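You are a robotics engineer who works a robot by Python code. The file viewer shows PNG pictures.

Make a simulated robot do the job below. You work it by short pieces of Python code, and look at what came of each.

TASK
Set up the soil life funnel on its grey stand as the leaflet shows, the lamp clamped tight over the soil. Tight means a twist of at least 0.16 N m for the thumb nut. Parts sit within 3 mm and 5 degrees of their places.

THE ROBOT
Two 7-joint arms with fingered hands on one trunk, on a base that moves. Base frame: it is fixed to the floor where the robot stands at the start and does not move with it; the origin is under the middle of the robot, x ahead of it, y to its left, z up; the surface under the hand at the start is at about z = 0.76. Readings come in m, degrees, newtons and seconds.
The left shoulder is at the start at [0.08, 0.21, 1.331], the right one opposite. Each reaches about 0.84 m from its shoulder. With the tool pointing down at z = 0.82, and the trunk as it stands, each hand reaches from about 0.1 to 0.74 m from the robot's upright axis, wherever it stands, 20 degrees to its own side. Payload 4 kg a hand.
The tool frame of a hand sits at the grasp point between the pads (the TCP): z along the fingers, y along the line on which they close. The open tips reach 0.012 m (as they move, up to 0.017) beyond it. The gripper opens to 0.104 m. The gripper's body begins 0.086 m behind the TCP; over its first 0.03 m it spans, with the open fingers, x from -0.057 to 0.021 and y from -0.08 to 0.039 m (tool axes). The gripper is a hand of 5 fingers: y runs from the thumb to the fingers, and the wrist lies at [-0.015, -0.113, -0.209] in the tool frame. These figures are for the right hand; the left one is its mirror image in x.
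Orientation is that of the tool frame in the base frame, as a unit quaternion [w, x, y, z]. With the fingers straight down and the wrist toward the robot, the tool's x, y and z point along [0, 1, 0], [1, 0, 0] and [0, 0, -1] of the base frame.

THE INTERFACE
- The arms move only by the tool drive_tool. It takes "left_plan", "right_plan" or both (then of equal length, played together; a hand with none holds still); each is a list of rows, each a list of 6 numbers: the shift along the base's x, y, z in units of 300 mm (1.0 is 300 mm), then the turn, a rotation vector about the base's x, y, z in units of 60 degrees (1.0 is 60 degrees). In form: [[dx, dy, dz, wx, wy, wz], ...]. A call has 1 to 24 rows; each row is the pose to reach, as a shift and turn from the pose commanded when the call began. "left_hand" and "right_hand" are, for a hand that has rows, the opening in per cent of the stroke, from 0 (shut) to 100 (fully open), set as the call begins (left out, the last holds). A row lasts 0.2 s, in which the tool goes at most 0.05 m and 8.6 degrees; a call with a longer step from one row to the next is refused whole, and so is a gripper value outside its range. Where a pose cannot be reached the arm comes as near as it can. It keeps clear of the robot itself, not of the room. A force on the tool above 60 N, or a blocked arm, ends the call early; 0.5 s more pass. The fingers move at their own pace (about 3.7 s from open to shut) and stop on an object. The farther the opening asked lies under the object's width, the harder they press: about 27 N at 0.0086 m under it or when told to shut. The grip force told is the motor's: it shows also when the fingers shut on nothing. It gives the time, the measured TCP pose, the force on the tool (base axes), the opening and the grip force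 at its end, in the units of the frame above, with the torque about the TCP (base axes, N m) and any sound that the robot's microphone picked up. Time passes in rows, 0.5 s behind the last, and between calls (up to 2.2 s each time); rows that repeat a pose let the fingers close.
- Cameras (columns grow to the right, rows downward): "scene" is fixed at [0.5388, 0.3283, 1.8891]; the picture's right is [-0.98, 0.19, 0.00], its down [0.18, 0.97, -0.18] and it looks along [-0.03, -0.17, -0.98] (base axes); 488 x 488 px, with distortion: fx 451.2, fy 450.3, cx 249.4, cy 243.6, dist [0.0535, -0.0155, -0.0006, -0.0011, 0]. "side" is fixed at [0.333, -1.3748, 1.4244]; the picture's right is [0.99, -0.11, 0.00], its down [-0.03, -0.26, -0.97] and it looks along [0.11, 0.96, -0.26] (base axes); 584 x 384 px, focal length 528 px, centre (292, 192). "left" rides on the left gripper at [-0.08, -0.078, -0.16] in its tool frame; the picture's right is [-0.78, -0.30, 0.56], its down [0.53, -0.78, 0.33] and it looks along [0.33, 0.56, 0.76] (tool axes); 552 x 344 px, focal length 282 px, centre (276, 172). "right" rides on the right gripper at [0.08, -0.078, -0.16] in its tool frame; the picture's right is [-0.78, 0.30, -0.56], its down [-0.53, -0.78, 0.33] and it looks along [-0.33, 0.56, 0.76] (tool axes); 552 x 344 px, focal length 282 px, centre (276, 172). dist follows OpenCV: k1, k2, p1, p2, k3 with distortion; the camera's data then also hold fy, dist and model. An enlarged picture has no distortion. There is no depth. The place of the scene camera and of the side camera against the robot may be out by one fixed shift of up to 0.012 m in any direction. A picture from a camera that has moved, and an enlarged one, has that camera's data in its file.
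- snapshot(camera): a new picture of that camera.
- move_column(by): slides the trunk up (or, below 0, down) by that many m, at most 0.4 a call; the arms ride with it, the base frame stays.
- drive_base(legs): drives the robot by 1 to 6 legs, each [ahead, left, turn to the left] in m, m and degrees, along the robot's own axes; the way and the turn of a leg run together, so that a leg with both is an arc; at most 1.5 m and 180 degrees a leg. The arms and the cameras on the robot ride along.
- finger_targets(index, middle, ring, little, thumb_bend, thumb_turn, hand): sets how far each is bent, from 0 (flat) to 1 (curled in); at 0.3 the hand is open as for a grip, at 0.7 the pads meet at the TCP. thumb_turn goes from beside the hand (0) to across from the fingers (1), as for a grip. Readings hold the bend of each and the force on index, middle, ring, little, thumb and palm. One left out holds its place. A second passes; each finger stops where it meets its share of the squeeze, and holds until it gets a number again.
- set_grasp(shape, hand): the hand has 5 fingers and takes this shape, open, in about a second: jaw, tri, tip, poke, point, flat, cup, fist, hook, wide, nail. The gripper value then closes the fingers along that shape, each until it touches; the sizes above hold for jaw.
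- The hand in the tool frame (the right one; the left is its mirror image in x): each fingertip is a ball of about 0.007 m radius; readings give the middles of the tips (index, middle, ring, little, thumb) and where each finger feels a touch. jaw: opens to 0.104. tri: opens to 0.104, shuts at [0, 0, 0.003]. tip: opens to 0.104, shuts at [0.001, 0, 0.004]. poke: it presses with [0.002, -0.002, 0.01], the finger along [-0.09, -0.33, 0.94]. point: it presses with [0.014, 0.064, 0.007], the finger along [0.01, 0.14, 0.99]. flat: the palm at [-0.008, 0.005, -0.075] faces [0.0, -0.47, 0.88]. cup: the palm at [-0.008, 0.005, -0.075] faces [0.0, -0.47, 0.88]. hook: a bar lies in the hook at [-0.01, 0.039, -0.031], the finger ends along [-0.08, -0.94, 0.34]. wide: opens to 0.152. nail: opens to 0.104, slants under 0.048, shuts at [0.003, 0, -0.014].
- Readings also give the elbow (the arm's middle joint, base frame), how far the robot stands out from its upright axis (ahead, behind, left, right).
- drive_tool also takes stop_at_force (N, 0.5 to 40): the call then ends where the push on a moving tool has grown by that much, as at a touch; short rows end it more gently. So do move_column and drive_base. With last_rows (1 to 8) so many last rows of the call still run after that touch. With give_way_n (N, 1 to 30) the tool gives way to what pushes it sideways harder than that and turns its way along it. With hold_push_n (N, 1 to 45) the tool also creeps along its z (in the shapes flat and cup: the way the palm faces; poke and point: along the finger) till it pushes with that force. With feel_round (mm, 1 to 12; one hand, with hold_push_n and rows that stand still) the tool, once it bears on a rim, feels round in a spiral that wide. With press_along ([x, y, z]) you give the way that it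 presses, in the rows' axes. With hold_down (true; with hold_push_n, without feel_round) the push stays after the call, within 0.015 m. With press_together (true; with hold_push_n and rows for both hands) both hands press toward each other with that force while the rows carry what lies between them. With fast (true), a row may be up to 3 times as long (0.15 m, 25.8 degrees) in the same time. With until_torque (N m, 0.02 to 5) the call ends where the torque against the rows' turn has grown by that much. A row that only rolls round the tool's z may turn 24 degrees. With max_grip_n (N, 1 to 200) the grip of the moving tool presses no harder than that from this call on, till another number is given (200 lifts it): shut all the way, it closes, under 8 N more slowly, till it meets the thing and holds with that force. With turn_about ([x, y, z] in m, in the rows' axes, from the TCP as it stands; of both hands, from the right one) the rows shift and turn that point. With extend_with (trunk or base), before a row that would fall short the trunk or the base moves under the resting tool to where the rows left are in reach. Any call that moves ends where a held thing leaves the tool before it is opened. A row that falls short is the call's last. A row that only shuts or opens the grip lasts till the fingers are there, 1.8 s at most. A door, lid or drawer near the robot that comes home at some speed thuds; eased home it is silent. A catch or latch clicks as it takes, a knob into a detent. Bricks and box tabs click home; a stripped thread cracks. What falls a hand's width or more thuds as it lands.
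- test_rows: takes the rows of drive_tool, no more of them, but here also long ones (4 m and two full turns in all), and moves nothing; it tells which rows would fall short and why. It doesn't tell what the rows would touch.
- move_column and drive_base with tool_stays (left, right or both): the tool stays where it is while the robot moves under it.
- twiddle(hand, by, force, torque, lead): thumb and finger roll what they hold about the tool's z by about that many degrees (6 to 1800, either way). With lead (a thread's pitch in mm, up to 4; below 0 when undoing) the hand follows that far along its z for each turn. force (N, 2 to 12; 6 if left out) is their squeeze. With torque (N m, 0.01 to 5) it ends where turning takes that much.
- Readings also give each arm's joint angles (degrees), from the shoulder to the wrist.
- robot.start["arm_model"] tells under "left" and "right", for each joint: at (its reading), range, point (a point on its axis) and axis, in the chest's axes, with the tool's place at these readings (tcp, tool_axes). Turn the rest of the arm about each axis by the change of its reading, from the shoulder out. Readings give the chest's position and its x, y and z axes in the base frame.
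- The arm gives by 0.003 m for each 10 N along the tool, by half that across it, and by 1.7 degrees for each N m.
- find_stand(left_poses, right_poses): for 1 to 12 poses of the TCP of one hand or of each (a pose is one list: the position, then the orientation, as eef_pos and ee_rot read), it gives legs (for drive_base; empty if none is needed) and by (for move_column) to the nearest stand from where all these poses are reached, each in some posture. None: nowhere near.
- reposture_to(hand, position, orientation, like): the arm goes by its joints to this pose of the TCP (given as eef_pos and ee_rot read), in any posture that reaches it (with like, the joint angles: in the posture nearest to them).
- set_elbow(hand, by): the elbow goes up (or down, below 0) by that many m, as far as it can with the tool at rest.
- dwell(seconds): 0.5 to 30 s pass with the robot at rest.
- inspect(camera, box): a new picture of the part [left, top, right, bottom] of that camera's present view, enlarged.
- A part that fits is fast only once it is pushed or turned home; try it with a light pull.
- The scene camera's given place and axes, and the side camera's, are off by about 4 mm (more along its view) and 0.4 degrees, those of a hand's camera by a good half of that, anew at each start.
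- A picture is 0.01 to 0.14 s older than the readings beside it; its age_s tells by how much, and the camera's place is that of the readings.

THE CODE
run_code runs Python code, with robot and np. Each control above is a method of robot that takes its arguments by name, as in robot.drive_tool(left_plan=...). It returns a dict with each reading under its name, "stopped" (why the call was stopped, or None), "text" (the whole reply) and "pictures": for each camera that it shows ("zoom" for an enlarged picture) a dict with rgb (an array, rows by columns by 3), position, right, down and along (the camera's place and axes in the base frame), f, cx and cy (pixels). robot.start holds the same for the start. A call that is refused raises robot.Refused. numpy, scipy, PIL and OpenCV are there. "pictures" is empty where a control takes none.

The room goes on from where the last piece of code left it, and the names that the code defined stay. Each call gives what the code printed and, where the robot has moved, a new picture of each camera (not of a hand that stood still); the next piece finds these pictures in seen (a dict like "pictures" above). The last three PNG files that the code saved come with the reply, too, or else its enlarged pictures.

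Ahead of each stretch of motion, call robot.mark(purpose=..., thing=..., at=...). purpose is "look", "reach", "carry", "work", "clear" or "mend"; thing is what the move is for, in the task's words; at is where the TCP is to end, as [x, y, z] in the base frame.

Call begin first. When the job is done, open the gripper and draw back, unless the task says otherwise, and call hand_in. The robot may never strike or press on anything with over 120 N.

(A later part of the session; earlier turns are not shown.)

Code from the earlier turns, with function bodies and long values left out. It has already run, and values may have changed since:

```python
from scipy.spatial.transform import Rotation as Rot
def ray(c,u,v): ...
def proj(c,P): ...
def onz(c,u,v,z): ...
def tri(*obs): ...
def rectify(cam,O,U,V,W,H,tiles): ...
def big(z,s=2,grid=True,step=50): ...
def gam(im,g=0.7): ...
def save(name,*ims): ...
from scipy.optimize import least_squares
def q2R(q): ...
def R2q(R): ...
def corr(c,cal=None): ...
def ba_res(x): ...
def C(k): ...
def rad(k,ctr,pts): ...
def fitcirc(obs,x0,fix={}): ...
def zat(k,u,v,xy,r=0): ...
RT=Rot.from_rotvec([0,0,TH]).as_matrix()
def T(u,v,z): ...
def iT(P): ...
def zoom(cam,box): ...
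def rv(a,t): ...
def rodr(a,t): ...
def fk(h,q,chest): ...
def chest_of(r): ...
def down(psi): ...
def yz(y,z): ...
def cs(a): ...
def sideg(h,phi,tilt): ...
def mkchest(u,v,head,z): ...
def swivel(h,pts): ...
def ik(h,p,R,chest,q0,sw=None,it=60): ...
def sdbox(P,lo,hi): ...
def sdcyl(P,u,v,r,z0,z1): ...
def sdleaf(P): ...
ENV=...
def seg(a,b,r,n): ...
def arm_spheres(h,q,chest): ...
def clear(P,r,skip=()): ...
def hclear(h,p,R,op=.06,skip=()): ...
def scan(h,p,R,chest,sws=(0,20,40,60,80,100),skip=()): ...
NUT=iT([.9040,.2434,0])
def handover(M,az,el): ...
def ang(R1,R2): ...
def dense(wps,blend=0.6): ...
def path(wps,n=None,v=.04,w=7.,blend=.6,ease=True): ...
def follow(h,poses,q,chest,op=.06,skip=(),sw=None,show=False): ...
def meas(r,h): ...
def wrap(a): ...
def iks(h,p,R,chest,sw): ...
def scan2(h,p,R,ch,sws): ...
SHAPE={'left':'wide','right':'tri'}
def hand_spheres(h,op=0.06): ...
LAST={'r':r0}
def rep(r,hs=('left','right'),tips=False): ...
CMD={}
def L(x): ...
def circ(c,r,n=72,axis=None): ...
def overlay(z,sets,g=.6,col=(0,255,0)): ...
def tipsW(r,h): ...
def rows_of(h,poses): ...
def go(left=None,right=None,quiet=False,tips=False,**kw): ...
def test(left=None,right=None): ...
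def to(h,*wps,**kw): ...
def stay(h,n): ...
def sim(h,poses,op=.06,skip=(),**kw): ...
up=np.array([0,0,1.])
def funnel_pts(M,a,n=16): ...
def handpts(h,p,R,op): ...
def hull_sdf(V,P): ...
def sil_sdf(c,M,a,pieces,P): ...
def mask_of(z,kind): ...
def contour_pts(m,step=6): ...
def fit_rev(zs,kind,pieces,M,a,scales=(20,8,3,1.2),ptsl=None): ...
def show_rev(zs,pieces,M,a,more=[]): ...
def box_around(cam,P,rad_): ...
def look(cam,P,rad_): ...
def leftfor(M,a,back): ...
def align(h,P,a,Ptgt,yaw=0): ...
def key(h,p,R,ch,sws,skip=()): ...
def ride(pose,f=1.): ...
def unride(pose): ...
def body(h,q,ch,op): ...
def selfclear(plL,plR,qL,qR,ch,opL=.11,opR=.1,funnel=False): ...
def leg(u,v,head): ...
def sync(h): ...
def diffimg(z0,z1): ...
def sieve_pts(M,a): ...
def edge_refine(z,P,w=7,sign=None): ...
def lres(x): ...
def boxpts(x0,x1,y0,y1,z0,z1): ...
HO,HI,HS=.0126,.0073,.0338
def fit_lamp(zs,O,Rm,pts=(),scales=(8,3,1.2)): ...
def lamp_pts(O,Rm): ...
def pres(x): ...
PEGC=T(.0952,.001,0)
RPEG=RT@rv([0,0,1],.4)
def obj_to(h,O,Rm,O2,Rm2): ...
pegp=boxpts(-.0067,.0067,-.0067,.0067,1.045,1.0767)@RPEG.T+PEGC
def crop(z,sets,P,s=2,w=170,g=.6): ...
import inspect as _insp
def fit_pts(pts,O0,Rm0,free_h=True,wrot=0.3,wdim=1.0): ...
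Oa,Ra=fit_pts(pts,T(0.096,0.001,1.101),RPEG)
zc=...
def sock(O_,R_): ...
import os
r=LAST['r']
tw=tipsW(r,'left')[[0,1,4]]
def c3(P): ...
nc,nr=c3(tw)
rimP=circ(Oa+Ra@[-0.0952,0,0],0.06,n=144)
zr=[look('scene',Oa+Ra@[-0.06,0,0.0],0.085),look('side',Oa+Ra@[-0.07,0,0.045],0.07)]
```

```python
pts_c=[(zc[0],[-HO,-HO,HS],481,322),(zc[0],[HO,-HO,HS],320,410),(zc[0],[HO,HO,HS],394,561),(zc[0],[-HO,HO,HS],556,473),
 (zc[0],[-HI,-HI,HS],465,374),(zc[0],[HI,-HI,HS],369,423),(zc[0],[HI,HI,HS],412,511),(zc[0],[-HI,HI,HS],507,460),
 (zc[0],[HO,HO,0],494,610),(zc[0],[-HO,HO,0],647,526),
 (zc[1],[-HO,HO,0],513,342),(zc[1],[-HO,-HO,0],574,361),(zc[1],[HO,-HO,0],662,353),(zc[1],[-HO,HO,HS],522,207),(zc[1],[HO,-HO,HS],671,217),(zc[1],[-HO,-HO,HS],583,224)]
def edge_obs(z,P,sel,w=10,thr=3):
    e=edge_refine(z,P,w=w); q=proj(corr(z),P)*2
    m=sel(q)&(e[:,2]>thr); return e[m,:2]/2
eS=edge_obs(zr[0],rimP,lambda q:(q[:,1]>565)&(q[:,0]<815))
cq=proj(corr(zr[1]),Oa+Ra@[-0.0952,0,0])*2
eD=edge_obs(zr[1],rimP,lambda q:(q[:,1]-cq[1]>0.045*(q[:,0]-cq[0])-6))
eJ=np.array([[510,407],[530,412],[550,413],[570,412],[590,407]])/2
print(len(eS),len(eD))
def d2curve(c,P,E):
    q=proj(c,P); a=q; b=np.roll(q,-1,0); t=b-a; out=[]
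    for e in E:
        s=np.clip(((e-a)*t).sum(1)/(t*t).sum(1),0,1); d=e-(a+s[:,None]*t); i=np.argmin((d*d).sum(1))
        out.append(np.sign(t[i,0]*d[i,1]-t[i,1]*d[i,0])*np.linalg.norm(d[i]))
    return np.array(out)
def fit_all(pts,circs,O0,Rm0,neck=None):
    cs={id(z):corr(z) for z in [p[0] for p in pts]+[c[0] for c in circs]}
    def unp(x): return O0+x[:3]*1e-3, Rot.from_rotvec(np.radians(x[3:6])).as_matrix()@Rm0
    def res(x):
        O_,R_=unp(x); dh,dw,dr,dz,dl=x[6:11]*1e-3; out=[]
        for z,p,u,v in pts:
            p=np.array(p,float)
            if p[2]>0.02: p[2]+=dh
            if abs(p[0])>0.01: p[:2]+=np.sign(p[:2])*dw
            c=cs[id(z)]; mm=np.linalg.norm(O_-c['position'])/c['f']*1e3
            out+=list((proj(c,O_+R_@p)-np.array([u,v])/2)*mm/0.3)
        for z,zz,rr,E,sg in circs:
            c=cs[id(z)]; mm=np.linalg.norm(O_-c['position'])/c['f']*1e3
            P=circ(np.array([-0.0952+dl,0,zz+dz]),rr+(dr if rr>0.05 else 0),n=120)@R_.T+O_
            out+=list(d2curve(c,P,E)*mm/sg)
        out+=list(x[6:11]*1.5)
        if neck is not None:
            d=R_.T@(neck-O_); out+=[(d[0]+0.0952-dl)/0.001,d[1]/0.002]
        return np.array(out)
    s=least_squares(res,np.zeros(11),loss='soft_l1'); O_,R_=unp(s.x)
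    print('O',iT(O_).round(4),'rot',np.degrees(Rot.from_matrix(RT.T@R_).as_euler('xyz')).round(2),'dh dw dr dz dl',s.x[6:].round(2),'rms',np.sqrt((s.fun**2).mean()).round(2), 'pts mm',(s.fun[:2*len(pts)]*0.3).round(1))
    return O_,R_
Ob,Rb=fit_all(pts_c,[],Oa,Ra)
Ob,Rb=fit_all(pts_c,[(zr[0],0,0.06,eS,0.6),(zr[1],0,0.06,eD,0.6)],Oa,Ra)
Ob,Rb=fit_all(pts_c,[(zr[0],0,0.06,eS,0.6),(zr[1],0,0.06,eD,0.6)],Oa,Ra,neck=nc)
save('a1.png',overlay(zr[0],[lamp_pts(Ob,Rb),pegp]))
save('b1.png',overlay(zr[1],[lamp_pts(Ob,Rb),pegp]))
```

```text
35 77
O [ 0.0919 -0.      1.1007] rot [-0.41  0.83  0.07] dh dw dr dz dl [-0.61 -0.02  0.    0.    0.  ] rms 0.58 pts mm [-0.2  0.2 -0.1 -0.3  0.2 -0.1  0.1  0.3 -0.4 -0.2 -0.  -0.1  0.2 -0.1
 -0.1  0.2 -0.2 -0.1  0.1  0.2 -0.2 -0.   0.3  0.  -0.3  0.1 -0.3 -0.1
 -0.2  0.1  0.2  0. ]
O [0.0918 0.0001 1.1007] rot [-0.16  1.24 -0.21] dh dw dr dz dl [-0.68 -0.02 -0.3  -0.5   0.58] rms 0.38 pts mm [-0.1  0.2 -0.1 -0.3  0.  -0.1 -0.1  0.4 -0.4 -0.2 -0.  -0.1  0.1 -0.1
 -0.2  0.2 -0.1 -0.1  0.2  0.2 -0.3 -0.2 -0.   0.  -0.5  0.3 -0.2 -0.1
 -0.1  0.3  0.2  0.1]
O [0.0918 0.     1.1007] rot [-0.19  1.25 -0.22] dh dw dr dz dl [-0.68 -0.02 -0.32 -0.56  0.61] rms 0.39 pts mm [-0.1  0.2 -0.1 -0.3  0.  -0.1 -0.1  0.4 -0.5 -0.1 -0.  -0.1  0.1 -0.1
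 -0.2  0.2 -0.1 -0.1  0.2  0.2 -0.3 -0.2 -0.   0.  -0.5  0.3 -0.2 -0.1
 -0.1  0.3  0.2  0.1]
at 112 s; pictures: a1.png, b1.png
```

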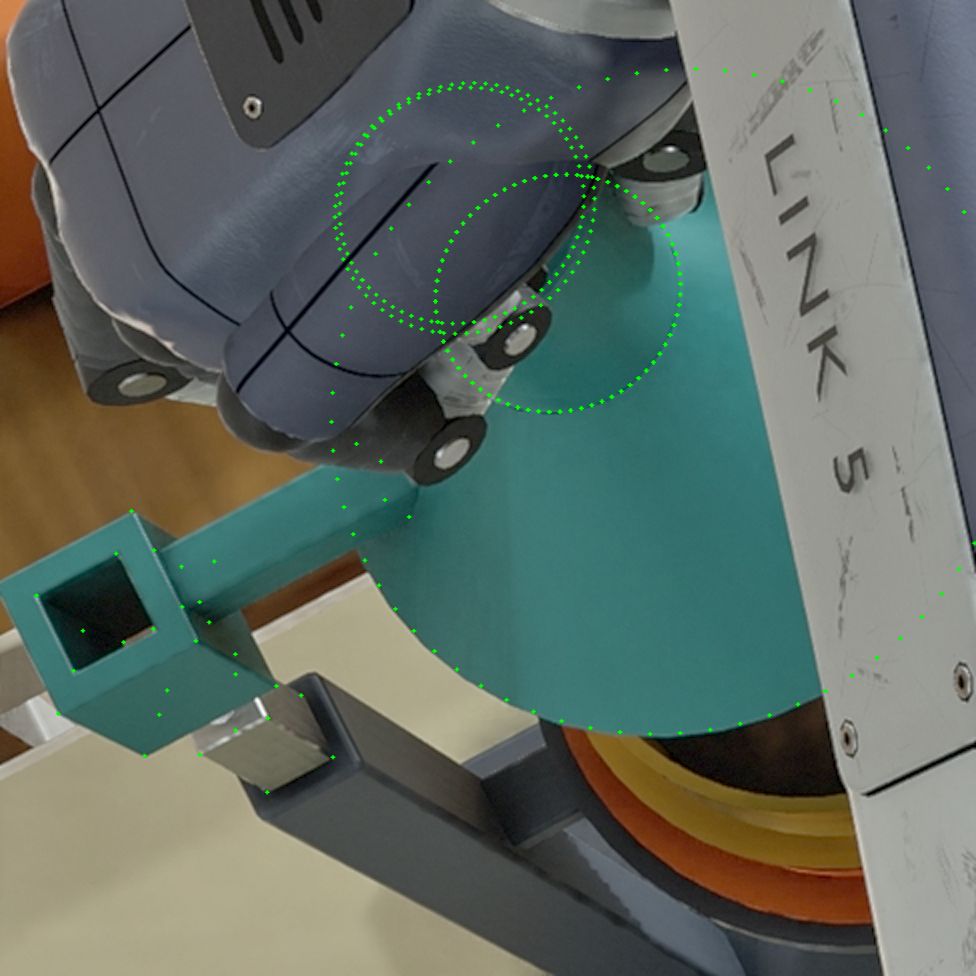

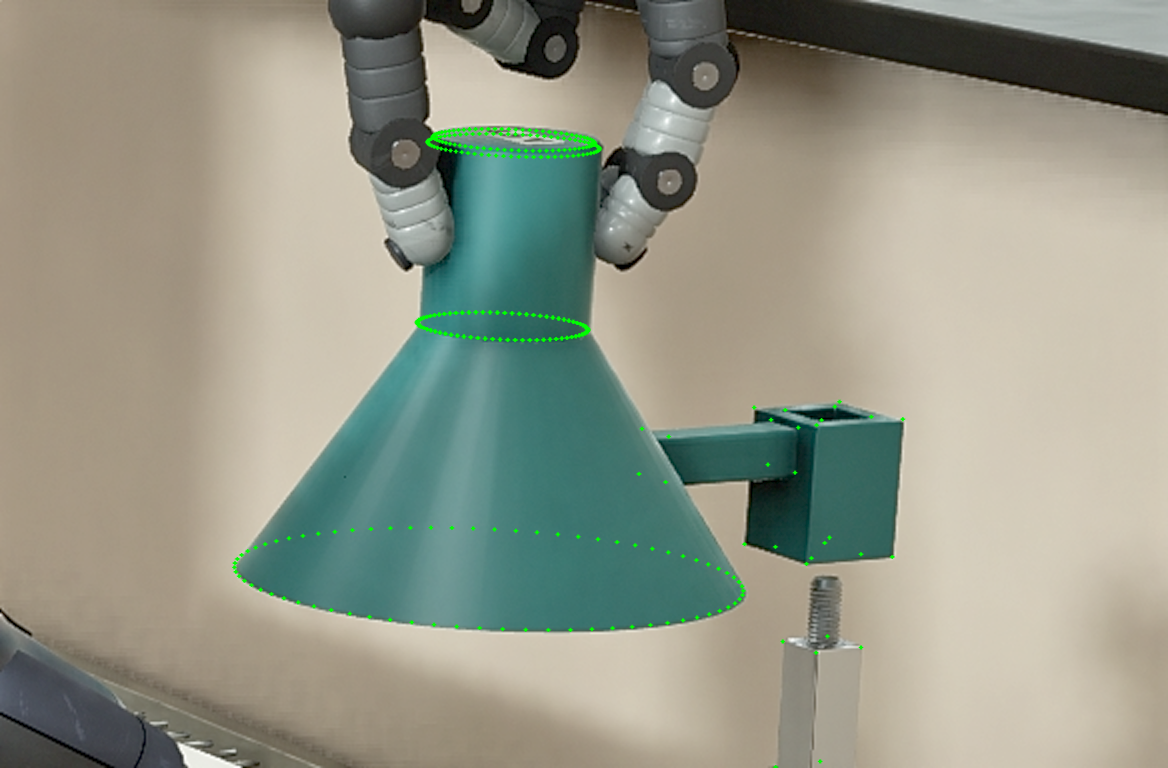

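```python
HS=0.0332
w1=obj_to('left',Ob,Rb,PEGC+1.097*up,RPEG); w2=obj_to('left',Ob,Rb,PEGC+1.0805*up,RPEG)
print(iT(CMD['left'][0]),iT(w1[0]),iT(w2[0]))
pm,Rmeas=meas(LAST['r'],'left'); Ot=Rmeas.T@(Ob-pm); Rmt=Rmeas.T@Rb
robot.mark(purpose='carry',thing='lamp',at=L(w2[0]-0.0355*up))
r=go(left=to('left',w1,w2,n=5),stop_at_force=2.5,tips=True)
pm,Rmeas=meas(r,'left'); O=pm+Rmeas@Ot; Rm=Rmeas@Rmt
print(iT(O),np.degrees(Rot.from_matrix(RT.T@Rm).as_euler('xyz')))
zc=[look('scene',T(0.08,0.001,1.09),0.045),look('side',T(0.08,0.001,1.09),0.055)]
save('a1.png',overlay(zc[0],[lamp_pts(O,Rm),pegp]))
save('b1.png',overlay(zc[1],[lamp_pts(O,Rm),pegp]))
```

```text
[-0.0011 -0.0005  1.1902] [ 0.0004 -0.0009  1.1845] [ 0.0004 -0.0009  1.168 ]
t 112.9 stopped None base [0.1901, 0.0877, -16.4] chest [0.2004, 0.0905, 1.349]
  > left_touch: [[-0.0058, 0.018, 0.0046], [0.0083, 0.0185, 0.0023], -, -, [-0.0001, -0.02, 0.0024]]
  > left joints allow a turn about the tool's z of: [190.0, -110.0]
 left T=[0.0018 0.0001 1.1724] F=[-0.1, -0.2, -1.7] M=[-0.05, 0.06, 0.01] w=0.0315 gf=20.3 ff=[8.7, 9.8, 0.0, 0.0, 18.2, 0.0] q=[25.2, 90.9, -83.9, 96.5, 54.4, -101.5, 94.5] sw=87
    off cmd [ 0.002   0.0009 -0.0004] [-0.2155  0.084   0.2959]
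    bend [0.59, 0.58, 1.0, 1.0, 0.56, 1.0] tips [[-0.0084, 0.0215, 0.0036], [0.0091, 0.0233, 0.0039], [0.0246, -0.004, -0.065], [0.0372, -0.0046, -0.0694], [-0.0002, -0.0246, 0.0029]]
[0.0952 0.0013 1.085 ] [-0.1414  0.3302  0.2765]
at 113 s; pictures: scene, left, side, a1.png, b1.png
```

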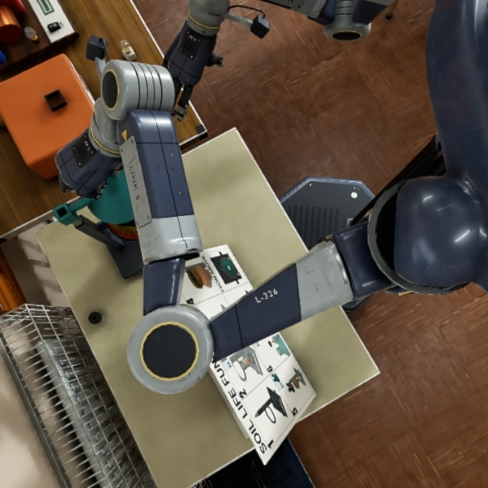

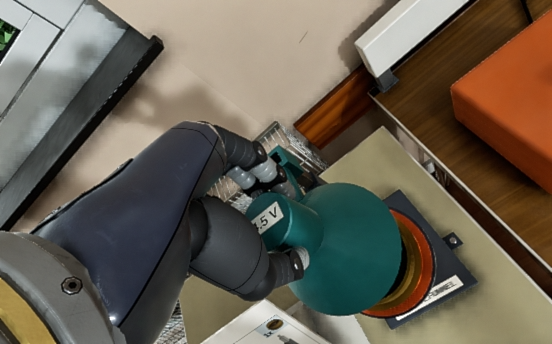

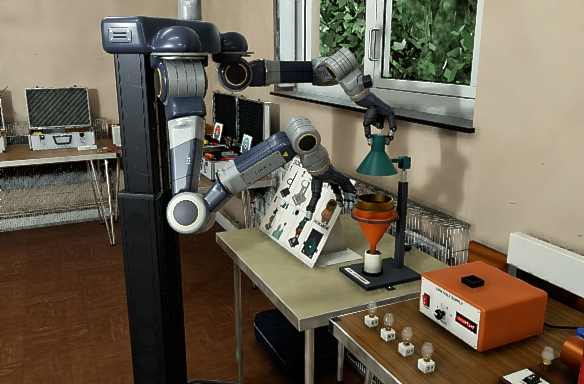

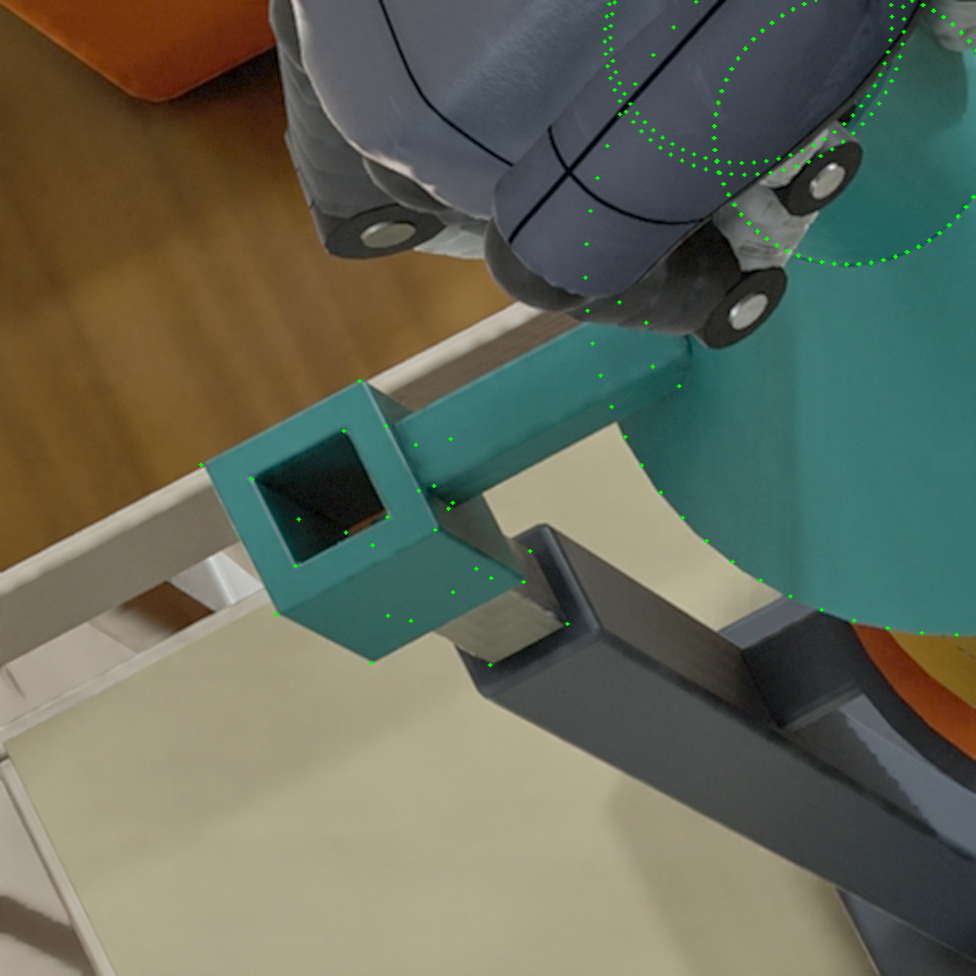

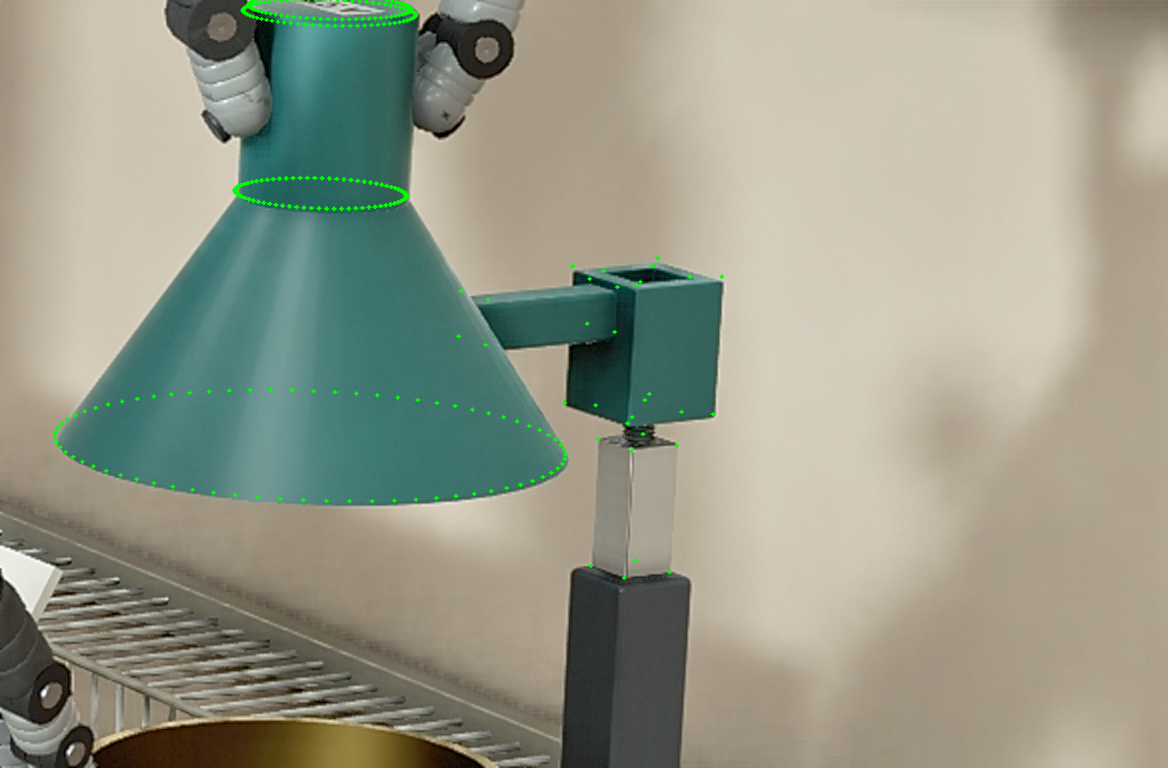

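```python
print(iT(CMD['left'][0]), iT(w2[0]), np.degrees(Rot.from_matrix(CMD['left'][1]@w2[1].T).as_rotvec()))
pl=path([(T(-0.0011,-0.0005,1.1902),CMD['left'][1]),w1,w2],n=5)
print([iT(p).round(4).tolist() for p,R in pl])
pts_d=[(zc[0],[-HO,-HO,HS],363,380),(zc[0],[HO,-HO,HS],205,466),(zc[0],[HO,HO,HS],280,614),(zc[0],[-HO,HO,HS],437,528),
 (zc[0],[-HI,-HI,HS],347,431),(zc[0],[HI,-HI,HS],254,479),(zc[0],[HI,HI,HS],297,565),(zc[0],[-HI,HI,HS],388,516),
 (zc[0],[HO,HO,0],373,662),(zc[0],[-HO,HO,0],523,581),
 (zc[1],[-HO,HO,0],566,405),(zc[1],[-HO,-HO,0],627,426),(zc[1],[HO,-HO,0],715,418),(zc[1],[-HO,HO,HS],574,271),(zc[1],[HO,-HO,HS],723,281),(zc[1],[-HO,-HO,HS],635,288)]
Oc,Rc=fit_all(pts_d,[],O,Rm)
# peg check from the earlier, unhidden views
print(iT(pegp).round(4))
print(r['text'][-900:])
```

```text
[-0.0001 -0.0007  1.1728] [ 0.0004 -0.0009  1.168 ] [-0.1971  0.3825 -0.2094]
[[-0.0008, -0.0006, 1.183], [-0.0006, -0.0006, 1.1807], [-0.0004, -0.0007, 1.1774], [-0.0003, -0.0007, 1.1751], [-0.0002, -0.0007, 1.174]]
O [0.0951 0.001  1.0844] rot [-0.27  0.33  0.16] dh dw dr dz dl [ 0.14 -0.05  0.    0.    0.  ] rms 0.62 pts mm [-0.1  0.3 -0.1 -0.2 -0.2 -0.   0.1  0.3 -0.3 -0.2 -0.1 -0.1 -0.1 -0.
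  0.1  0.1 -0.1 -0.1  0.2 -0.  -0.2  0.2  0.2  0.  -0.5 -0.3 -0.3 -0.
 -0.3  0.   0.2  0.3]
[[ 0.0885 -0.0057  1.045 ]
 [ 0.0885 -0.0057  1.0767]
 [ 0.0885  0.0077  1.045 ]
 [ 0.0885  0.0077  1.0767]
 [ 0.1019 -0.0057  1.045 ]
 [ 0.1019 -0.0057  1.0767]
 [ 0.1019  0.0077  1.045 ]
 [ 0.1019  0.0077  1.0767]]
[0.5553, -0.1484, 1.0294]
right_ee_rot: [0.002, 0.395, 0.918, 0.003]
right_contact_force: [0.4, -0.1, 0.0]
right_wrist_torque: [0.01, 0.03, 0.01]
right_gripper_width: 0.1247
right_finger_force: 0.1
right_shape: wide
right_bend: [0.25, 0.24, 0.23, 0.17, 0.0, 1.0]
right_finger forces: [0.0, 0.0, 0.1, 0.0, 0.1, 0.1]
right_fingertips: [[0.0061, 0.0693, -0.0037], [-0.0106, 0.0688, -0.0011], [-0.0285, 0.0705, -0.0062], [-0.0431, 0.066, -0.0267], [0.0003, -0.0698, -0.0039]]
right_joint angles: [53.8, 22.2, -58.1, 111.2, 47.8, -92.9, -37.7]
right_elbow: [0.2331, -0.2343, 1.0655]
left joints allow a turn about the tool's z of: [190.0, -110.0]
trunk travel left (down, up): [-0.726, 0.114]
robot x, y, heading: [0.1901, 0.0877, -16.4]
stands out: [0.581, 0.27, 0.418, 0.365]
chest position: [0.2004, 0.0905, 1.349]
chest axes: [[0.9589, -0.2836, -0.0027], [0.2836, 0.9589, 0.0], [0.0026, -0.0007, 1.0]]
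at 113 s; pictures: none, as the robot has not moved
```

```python
def lin(h,dp,n,dR=None):
    p,R=CMD[h]; w=np.zeros(3) if dR is None else Rot.from_matrix(dR).as_rotvec()
    return [(p+np.array(dp)*(i+1)/n, Rot.from_rotvec(w*(i+1)/n).as_matrix()@R) for i in range(n)]
pm,Rmeas=meas(r,'left'); Ot=Rmeas.T@(Oc-pm); Rmt=Rmeas.T@Rc
r=go(left=lin('left',-0.0395*up,11),stop_at_force=2.5,tips=True)
pm,Rmeas=meas(r,'left'); O=pm+Rmeas@Ot; Rm=Rmeas@Rmt
print(iT(O),np.degrees(Rot.from_matrix(RT.T@Rm).as_euler('xyz')))
zc=[look('scene',T(0.08,0.001,1.07),0.045),look('side',T(0.06,0.001,1.075),0.055)]
save('a1.png',overlay(zc[0],[lamp_pts(O,Rm),pegp]))
save('b1.png',overlay(zc[1],[lamp_pts(O,Rm),pegp]))
```

```text
t 116.7 stopped stopped in row 11 (left hand): the force on the tool changed by as much as was asked; the commanded pose now lies on the row's line, as far along as the tool got base [0.1901, 0.0877, -16.4] chest [0.1997, 0.0902, 1.3505]
  > left_touch: [[-0.0071, 0.0184, 0.0044], [0.0071, 0.0195, 0.0033], -, -, [0.0008, -0.0202, 0.0032]]
  > left joints allow a turn about the tool's z of: [230.0, -110.0]
  > stopped in row 11 (left hand): the force on the tool changed by as much as was asked; the commanded pose now lies on the row's line, as far along as the tool got
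 left T=[ 0.0007 -0.0005  1.134 ] F=[2.1, 1.0, -2.2] M=[-0.01, -0.09, 0.01] w=0.0313 gf=19.9 ff=[11.4, 12.1, 0.0, 0.0, 18.1, 0.1] q=[25.3, 86.7, -88.7, 97.3, 50.0, -98.4, 97.5] sw=87
    off cmd [0. 0. 0.] [0. 0. 0.]
    bend [0.59, 0.58, 1.0, 1.0, 0.56, 1.0] tips [[-0.0077, 0.0211, 0.0038], [0.0063, 0.023, 0.0025], [0.0246, -0.004, -0.065], [0.0372, -0.0046, -0.0694], [-0.0002, -0.0246, 0.0029]]
[0.0941 0.0003 1.0462] [-0.2068  0.2349  0.0722]
at 117 s; pictures: scene, left, side, a1.png, b1.png
```

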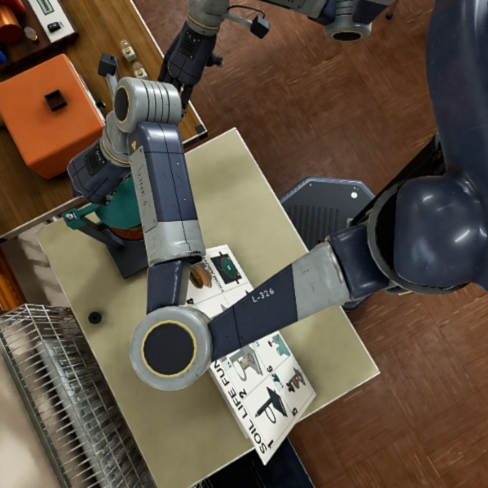

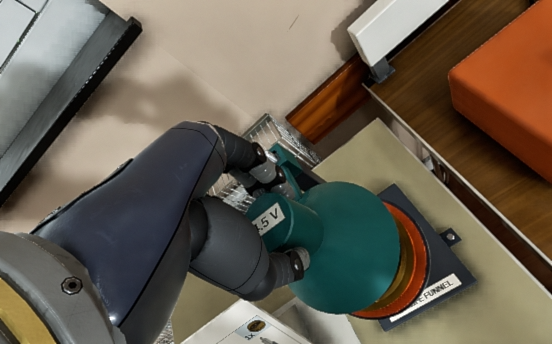

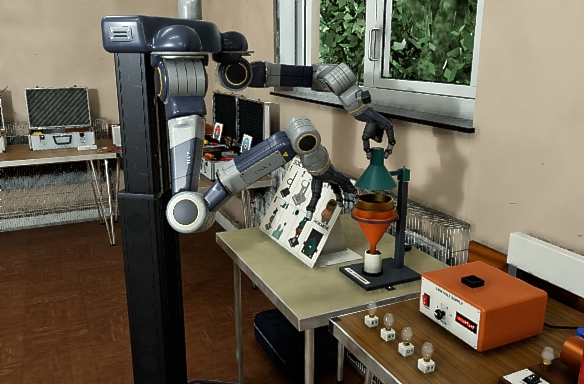

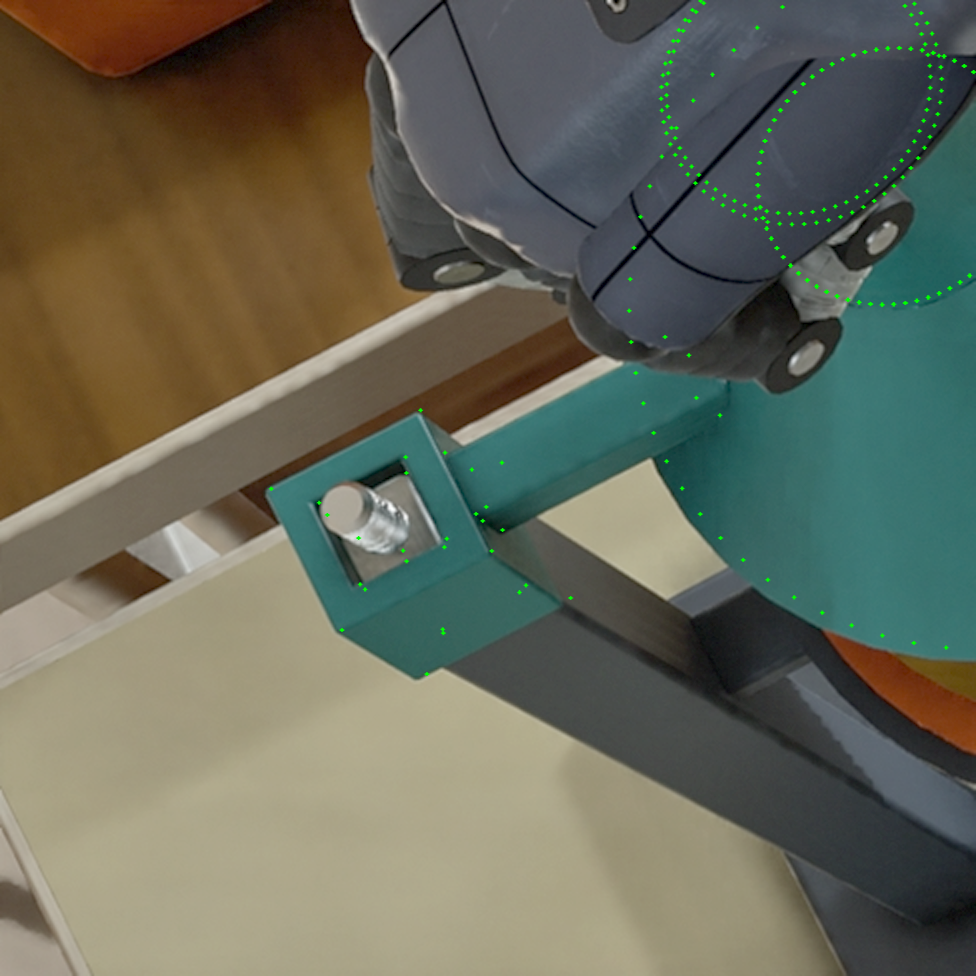

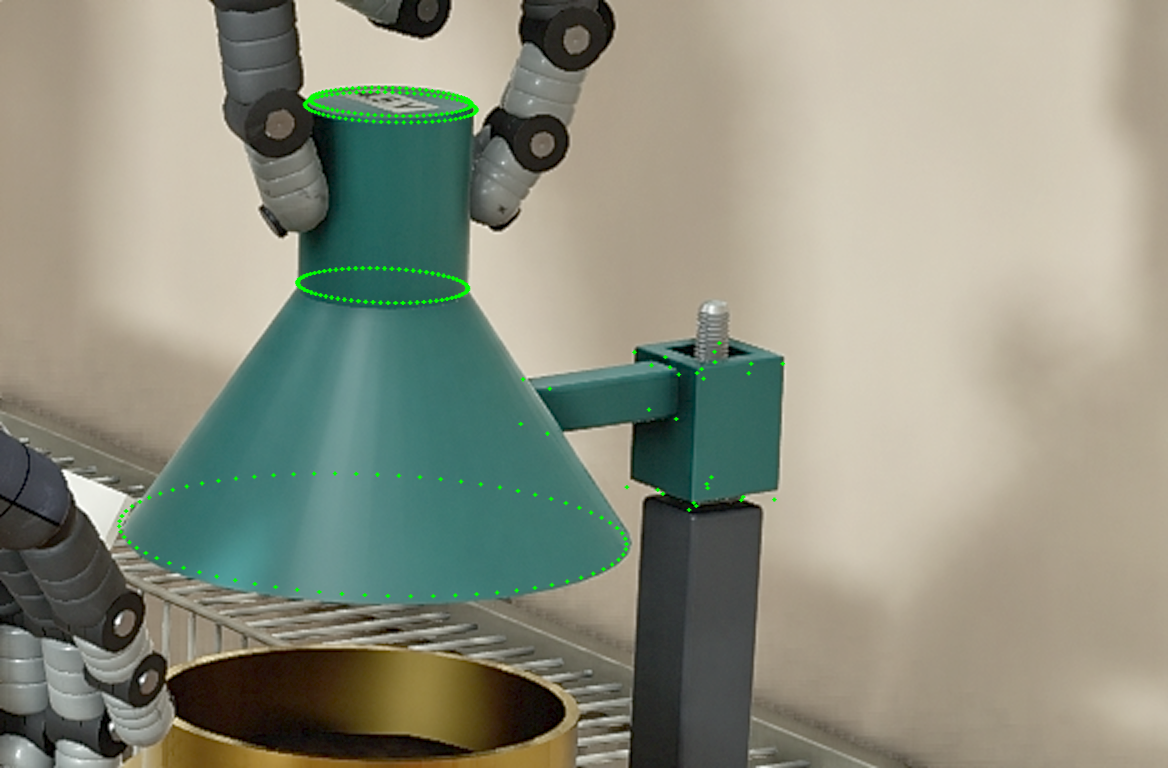

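```python
pts_e=[(zc[0],[-HO,-HO,HS],420,411),(zc[0],[HO,-HO,HS],265,489),(zc[0],[HO,HO,HS],335,631),(zc[0],[-HO,HO,HS],491,552),
 (zc[0],[-HI,-HI,HS],403,456),(zc[0],[HI,-HI,HS],310,503),(zc[0],[HI,HI,HS],353,587),(zc[0],[-HI,HI,HS],444,542),
 (zc[0],[HO,HO,0],416,680),(zc[0],[-HO,HO,0],562,604),
 (zc[1],[-HO,HO,0],631,479),(zc[1],[-HO,-HO,0],692,502),(zc[1],[HO,-HO,0],778,489),(zc[1],[-HO,HO,HS],634,347),(zc[1],[HO,-HO,HS],784,357),(zc[1],[-HO,-HO,HS],696,367)]
rimP=circ(O+Rm@[-0.0952,0,-0.001],0.06,n=144)
cq=proj(corr(zc[1]),O+Rm@[-0.0952,0,0])*2
eD=edge_obs(zc[1],rimP,lambda q:(q[:,1]-cq[1]>0.045*(q[:,0]-cq[0])-6),w=10)
eS=edge_obs(zc[0],rimP+np.array([0.001,0.0015,0]),lambda q:(q[:,1]>470)&(q[:,0]<960),w=10)
Oc,Rc=fit_all(pts_e,[],O,Rm)
Oc,Rc=fit_all(pts_e,[(zc[0],0,0.06,eS,0.6),(zc[1],0,0.06,eD,0.6)],O,Rm)
w2=obj_to('left',Oc,Rc,PEGC+1.045*up,RPEG); print(RT.T@(w2[0]-CMD['left'][0]),np.degrees(RT.T@Rot.from_matrix(w2[1]@CMD['left'][1].T).as_rotvec()))
save('b1.png',overlay(zc[1],[lamp_pts(Oc,Rc),pegp]))
```

```text
O [0.0954 0.0009 1.0483] rot [ 0.04 -1.53 -0.21] dh dw dr dz dl [0.05 0.12 0.   0.   0.  ] rms 0.71 pts mm [-0.2  0.1  0.1 -0.   0.2  0.2 -0.2  0.3 -0.3  0.4  0.5 -0.1  0.1 -0.4
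 -0.3 -0.3 -0.3 -0.1  0.  -0.  -0.4  0.  -0.1  0.1  0.  -0.  -0.1  0.
 -0.2 -0.3  0.1  0.3]
O [0.0954 0.0011 1.0483] rot [ 0.48 -1.62 -0.09] dh dw dr dz dl [-0.01  0.11  0.41  0.12 -0.28] rms 0.94 pts mm [-0.2  0.1  0.1 -0.   0.2  0.1 -0.2  0.2 -0.3  0.3  0.6 -0.1  0.1 -0.5
 -0.4 -0.4 -0.2  0.   0.   0.1 -0.5 -0.1 -0.1  0.1 -0.  -0.  -0.  -0.
 -0.1 -0.2  0.2  0.5]
[ 0.0022 -0.0002 -0.0006] [-0.4851  1.6184  0.4859]
at 117 s; pictures: b1.png
```

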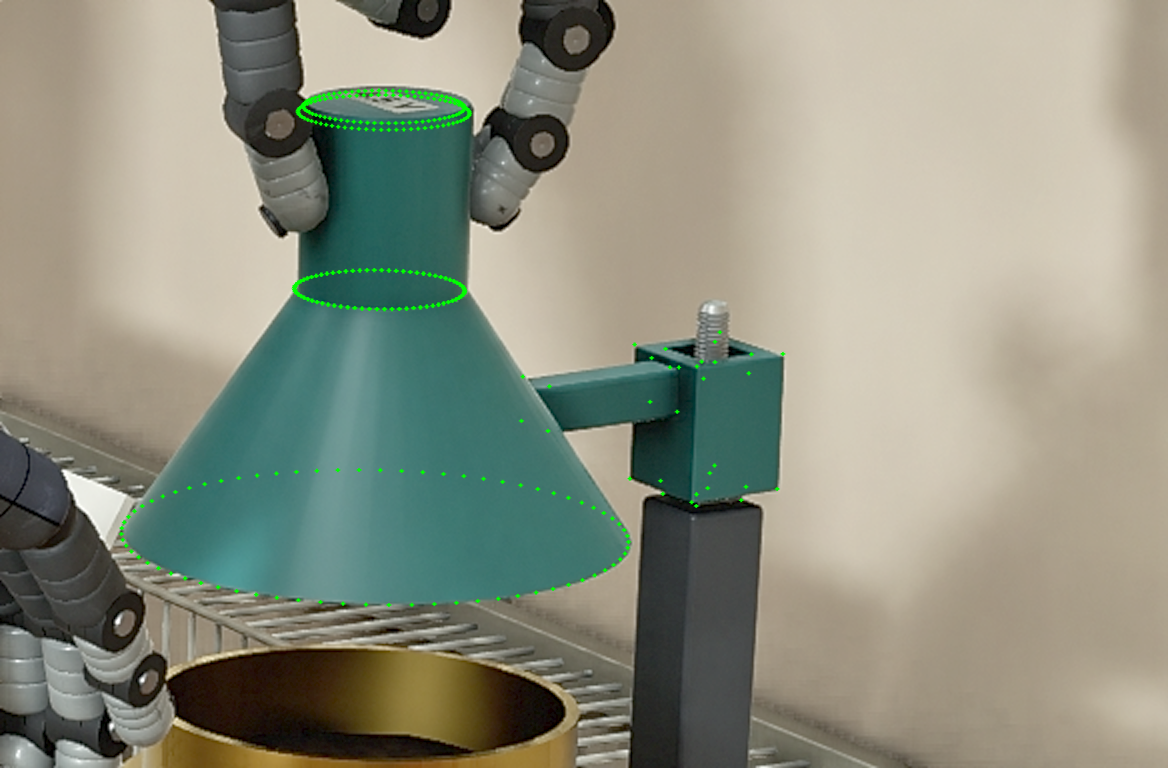

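```python
pm,Rmeas=meas(r,'left'); Ot=Rmeas.T@(Oc-pm); Rmt=Rmeas.T@Rc
r=go(left=lin('left',RT@[0.0027,0.0002,-0.0009],3,Rot.from_rotvec(RT@np.radians([0,1.2,0])).as_matrix()),tips=True)
pm,Rmeas=meas(r,'left'); O=pm+Rmeas@Ot; Rm=Rmeas@Rmt
print(iT(O),np.degrees(Rot.from_matrix(RT.T@Rm).as_euler('xyz')))
zc=[look('scene',T(0.08,0.001,1.07),0.045),look('side',T(0.06,0.001,1.075),0.055)]
save('a1.png',overlay(zc[0],[lamp_pts(PEGC+1.045*up,RPEG)]))
save('b1.png',overlay(zc[1],[lamp_pts(PEGC+1.045*up,RPEG)]))
```

```text
t 117.7 stopped None base [0.1901, 0.0877, -16.4] chest [0.2006, 0.091, 1.3512]
  > left_touch: [[-0.0065, 0.0174, 0.0042], [0.0069, 0.0183, 0.0025], -, -, [0.0001, -0.0199, 0.0034]]
  > left joints allow a turn about the tool's z of: [220.0, -110.0]
 left T=[ 0.0015 -0.0011  1.1328] F=[1.7, -0.5, -1.7] M=[-0.02, -0.03, -0.02] w=0.0313 gf=20.2 ff=[10.9, 11.4, 0.0, 0.0, 18.9, 0.0] q=[25.7, 86.6, -88.1, 96.6, 50.7, -98.0, 96.4] sw=86
    off cmd [-0.0018 -0.0008 -0.0003] [-0.1459 -0.3399  0.0065]
    bend [0.59, 0.58, 1.0, 1.0, 0.56, 1.0] tips [[-0.0077, 0.0211, 0.0038], [0.0063, 0.023, 0.0025], [0.0246, -0.004, -0.065], [0.0372, -0.0046, -0.0694], [-0.0002, -0.0246, 0.0029]]
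[0.095  0.0003 1.0457] [ 0.3334 -0.7598 -0.0847]
at 118 s; pictures: scene, side, a1.png, b1.png
```

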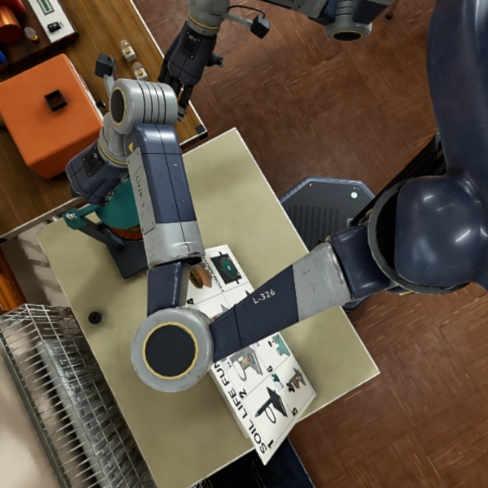

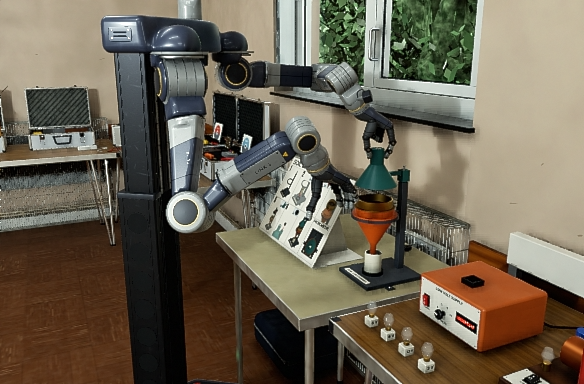

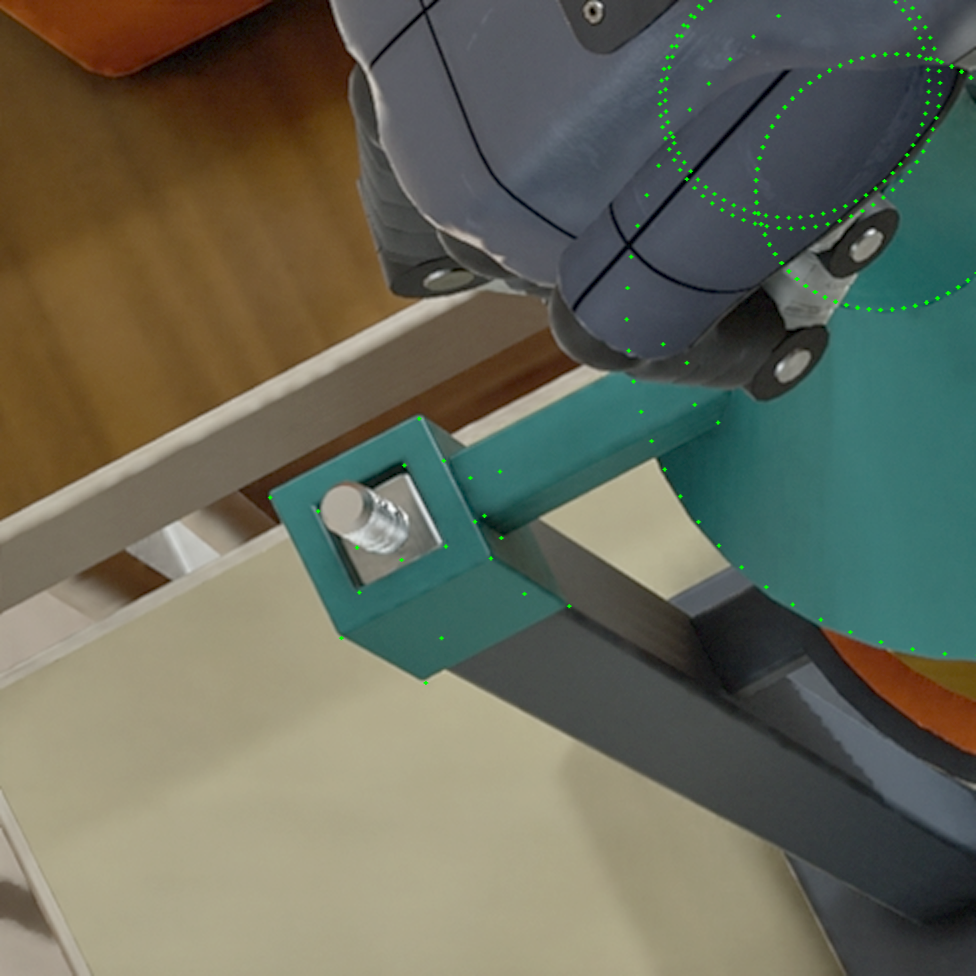

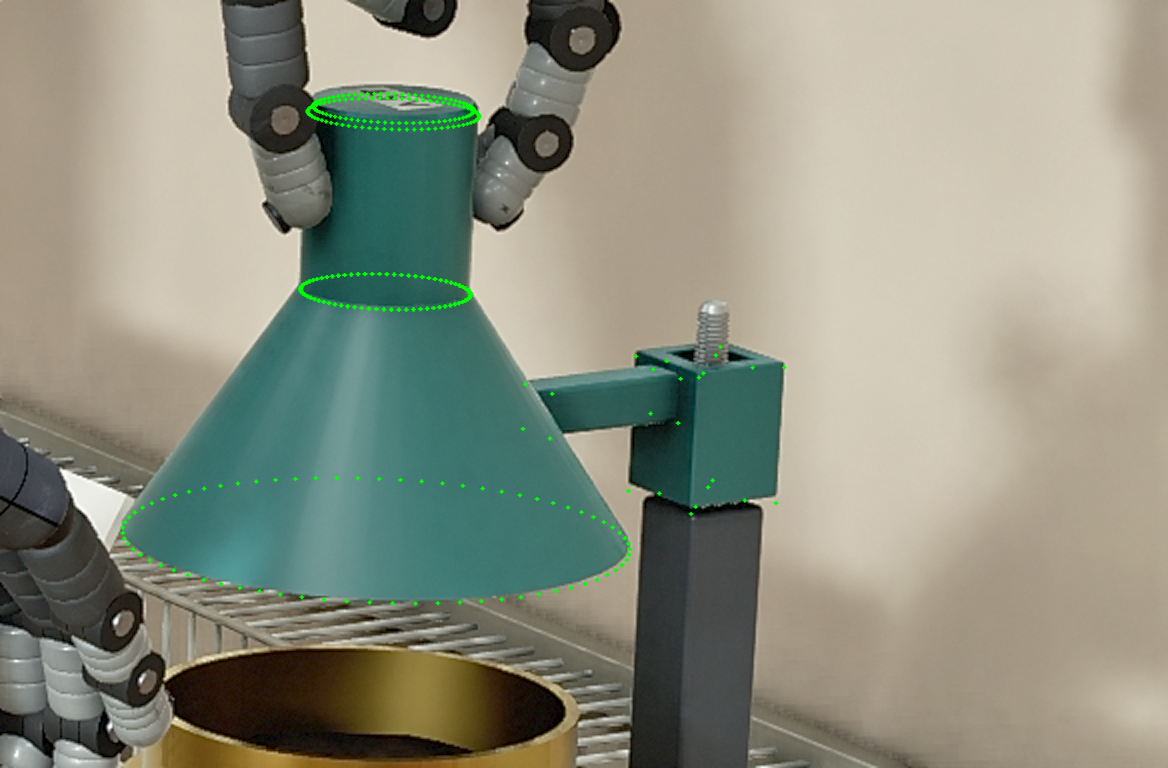

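```python
print(list(ENV.keys()), SHAPE, NUT)
print({k:np.round(f(np.array([[0.0,0.0,1.1],[0.2,0.1,0.9]])),3).tolist() for k,f in ENV.items()})
def f_lamp(Q):
    rr=np.hypot(Q[:,0],Q[:,1]); z=Q[:,2]
    prof=np.array([[0,1.045],[0.06,1.045],[0.02,1.102],[0.02,1.15],[0,1.15]])
    P=np.c_[rr,z]; d=np.full(len(Q),9.0)
    for a,b in zip(prof[:-1],prof[1:]):
        t=np.clip((P-a)@(b-a)/((b-a)@(b-a)),0,1); d=np.minimum(d,np.linalg.norm(P-a-t[:,None]*(b-a),axis=1))
    ins=(z>1.045)&(z<1.15)&(rr<np.interp(z,[1.045,1.102,1.15],[0.06,0.02,0.02]))
    return np.where(ins,-d,d)
ENV['lamp']=f_lamp
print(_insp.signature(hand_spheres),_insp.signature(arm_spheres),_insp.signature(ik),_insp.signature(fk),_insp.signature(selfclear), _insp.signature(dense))
zn=[look('scene',T(NUT[0],NUT[1],0.77),0.05),look('side',T(NUT[0],NUT[1],0.77),0.06)]
NP=T(NUT[0],NUT[1],0)
sets=[circ(NP+0.7765*up,0.0147,n=24),circ(NP+0.766*up,0.0147,n=24)]
save('a1.png',overlay(zn[0],sets)); save('b1.png',overlay(zn[1],sets))
```

```text
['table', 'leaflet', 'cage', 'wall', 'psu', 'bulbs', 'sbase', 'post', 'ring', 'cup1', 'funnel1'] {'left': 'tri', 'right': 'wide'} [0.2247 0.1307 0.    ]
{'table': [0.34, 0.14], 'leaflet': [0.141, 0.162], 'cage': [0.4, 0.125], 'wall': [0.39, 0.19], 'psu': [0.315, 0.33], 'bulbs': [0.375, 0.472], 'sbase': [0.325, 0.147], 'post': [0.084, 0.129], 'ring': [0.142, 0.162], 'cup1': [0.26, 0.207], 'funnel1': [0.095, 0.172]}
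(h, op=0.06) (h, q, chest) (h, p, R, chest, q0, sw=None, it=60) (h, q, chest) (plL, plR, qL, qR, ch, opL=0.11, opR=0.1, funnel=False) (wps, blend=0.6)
at 118 s; pictures: a1.png, b1.png
```

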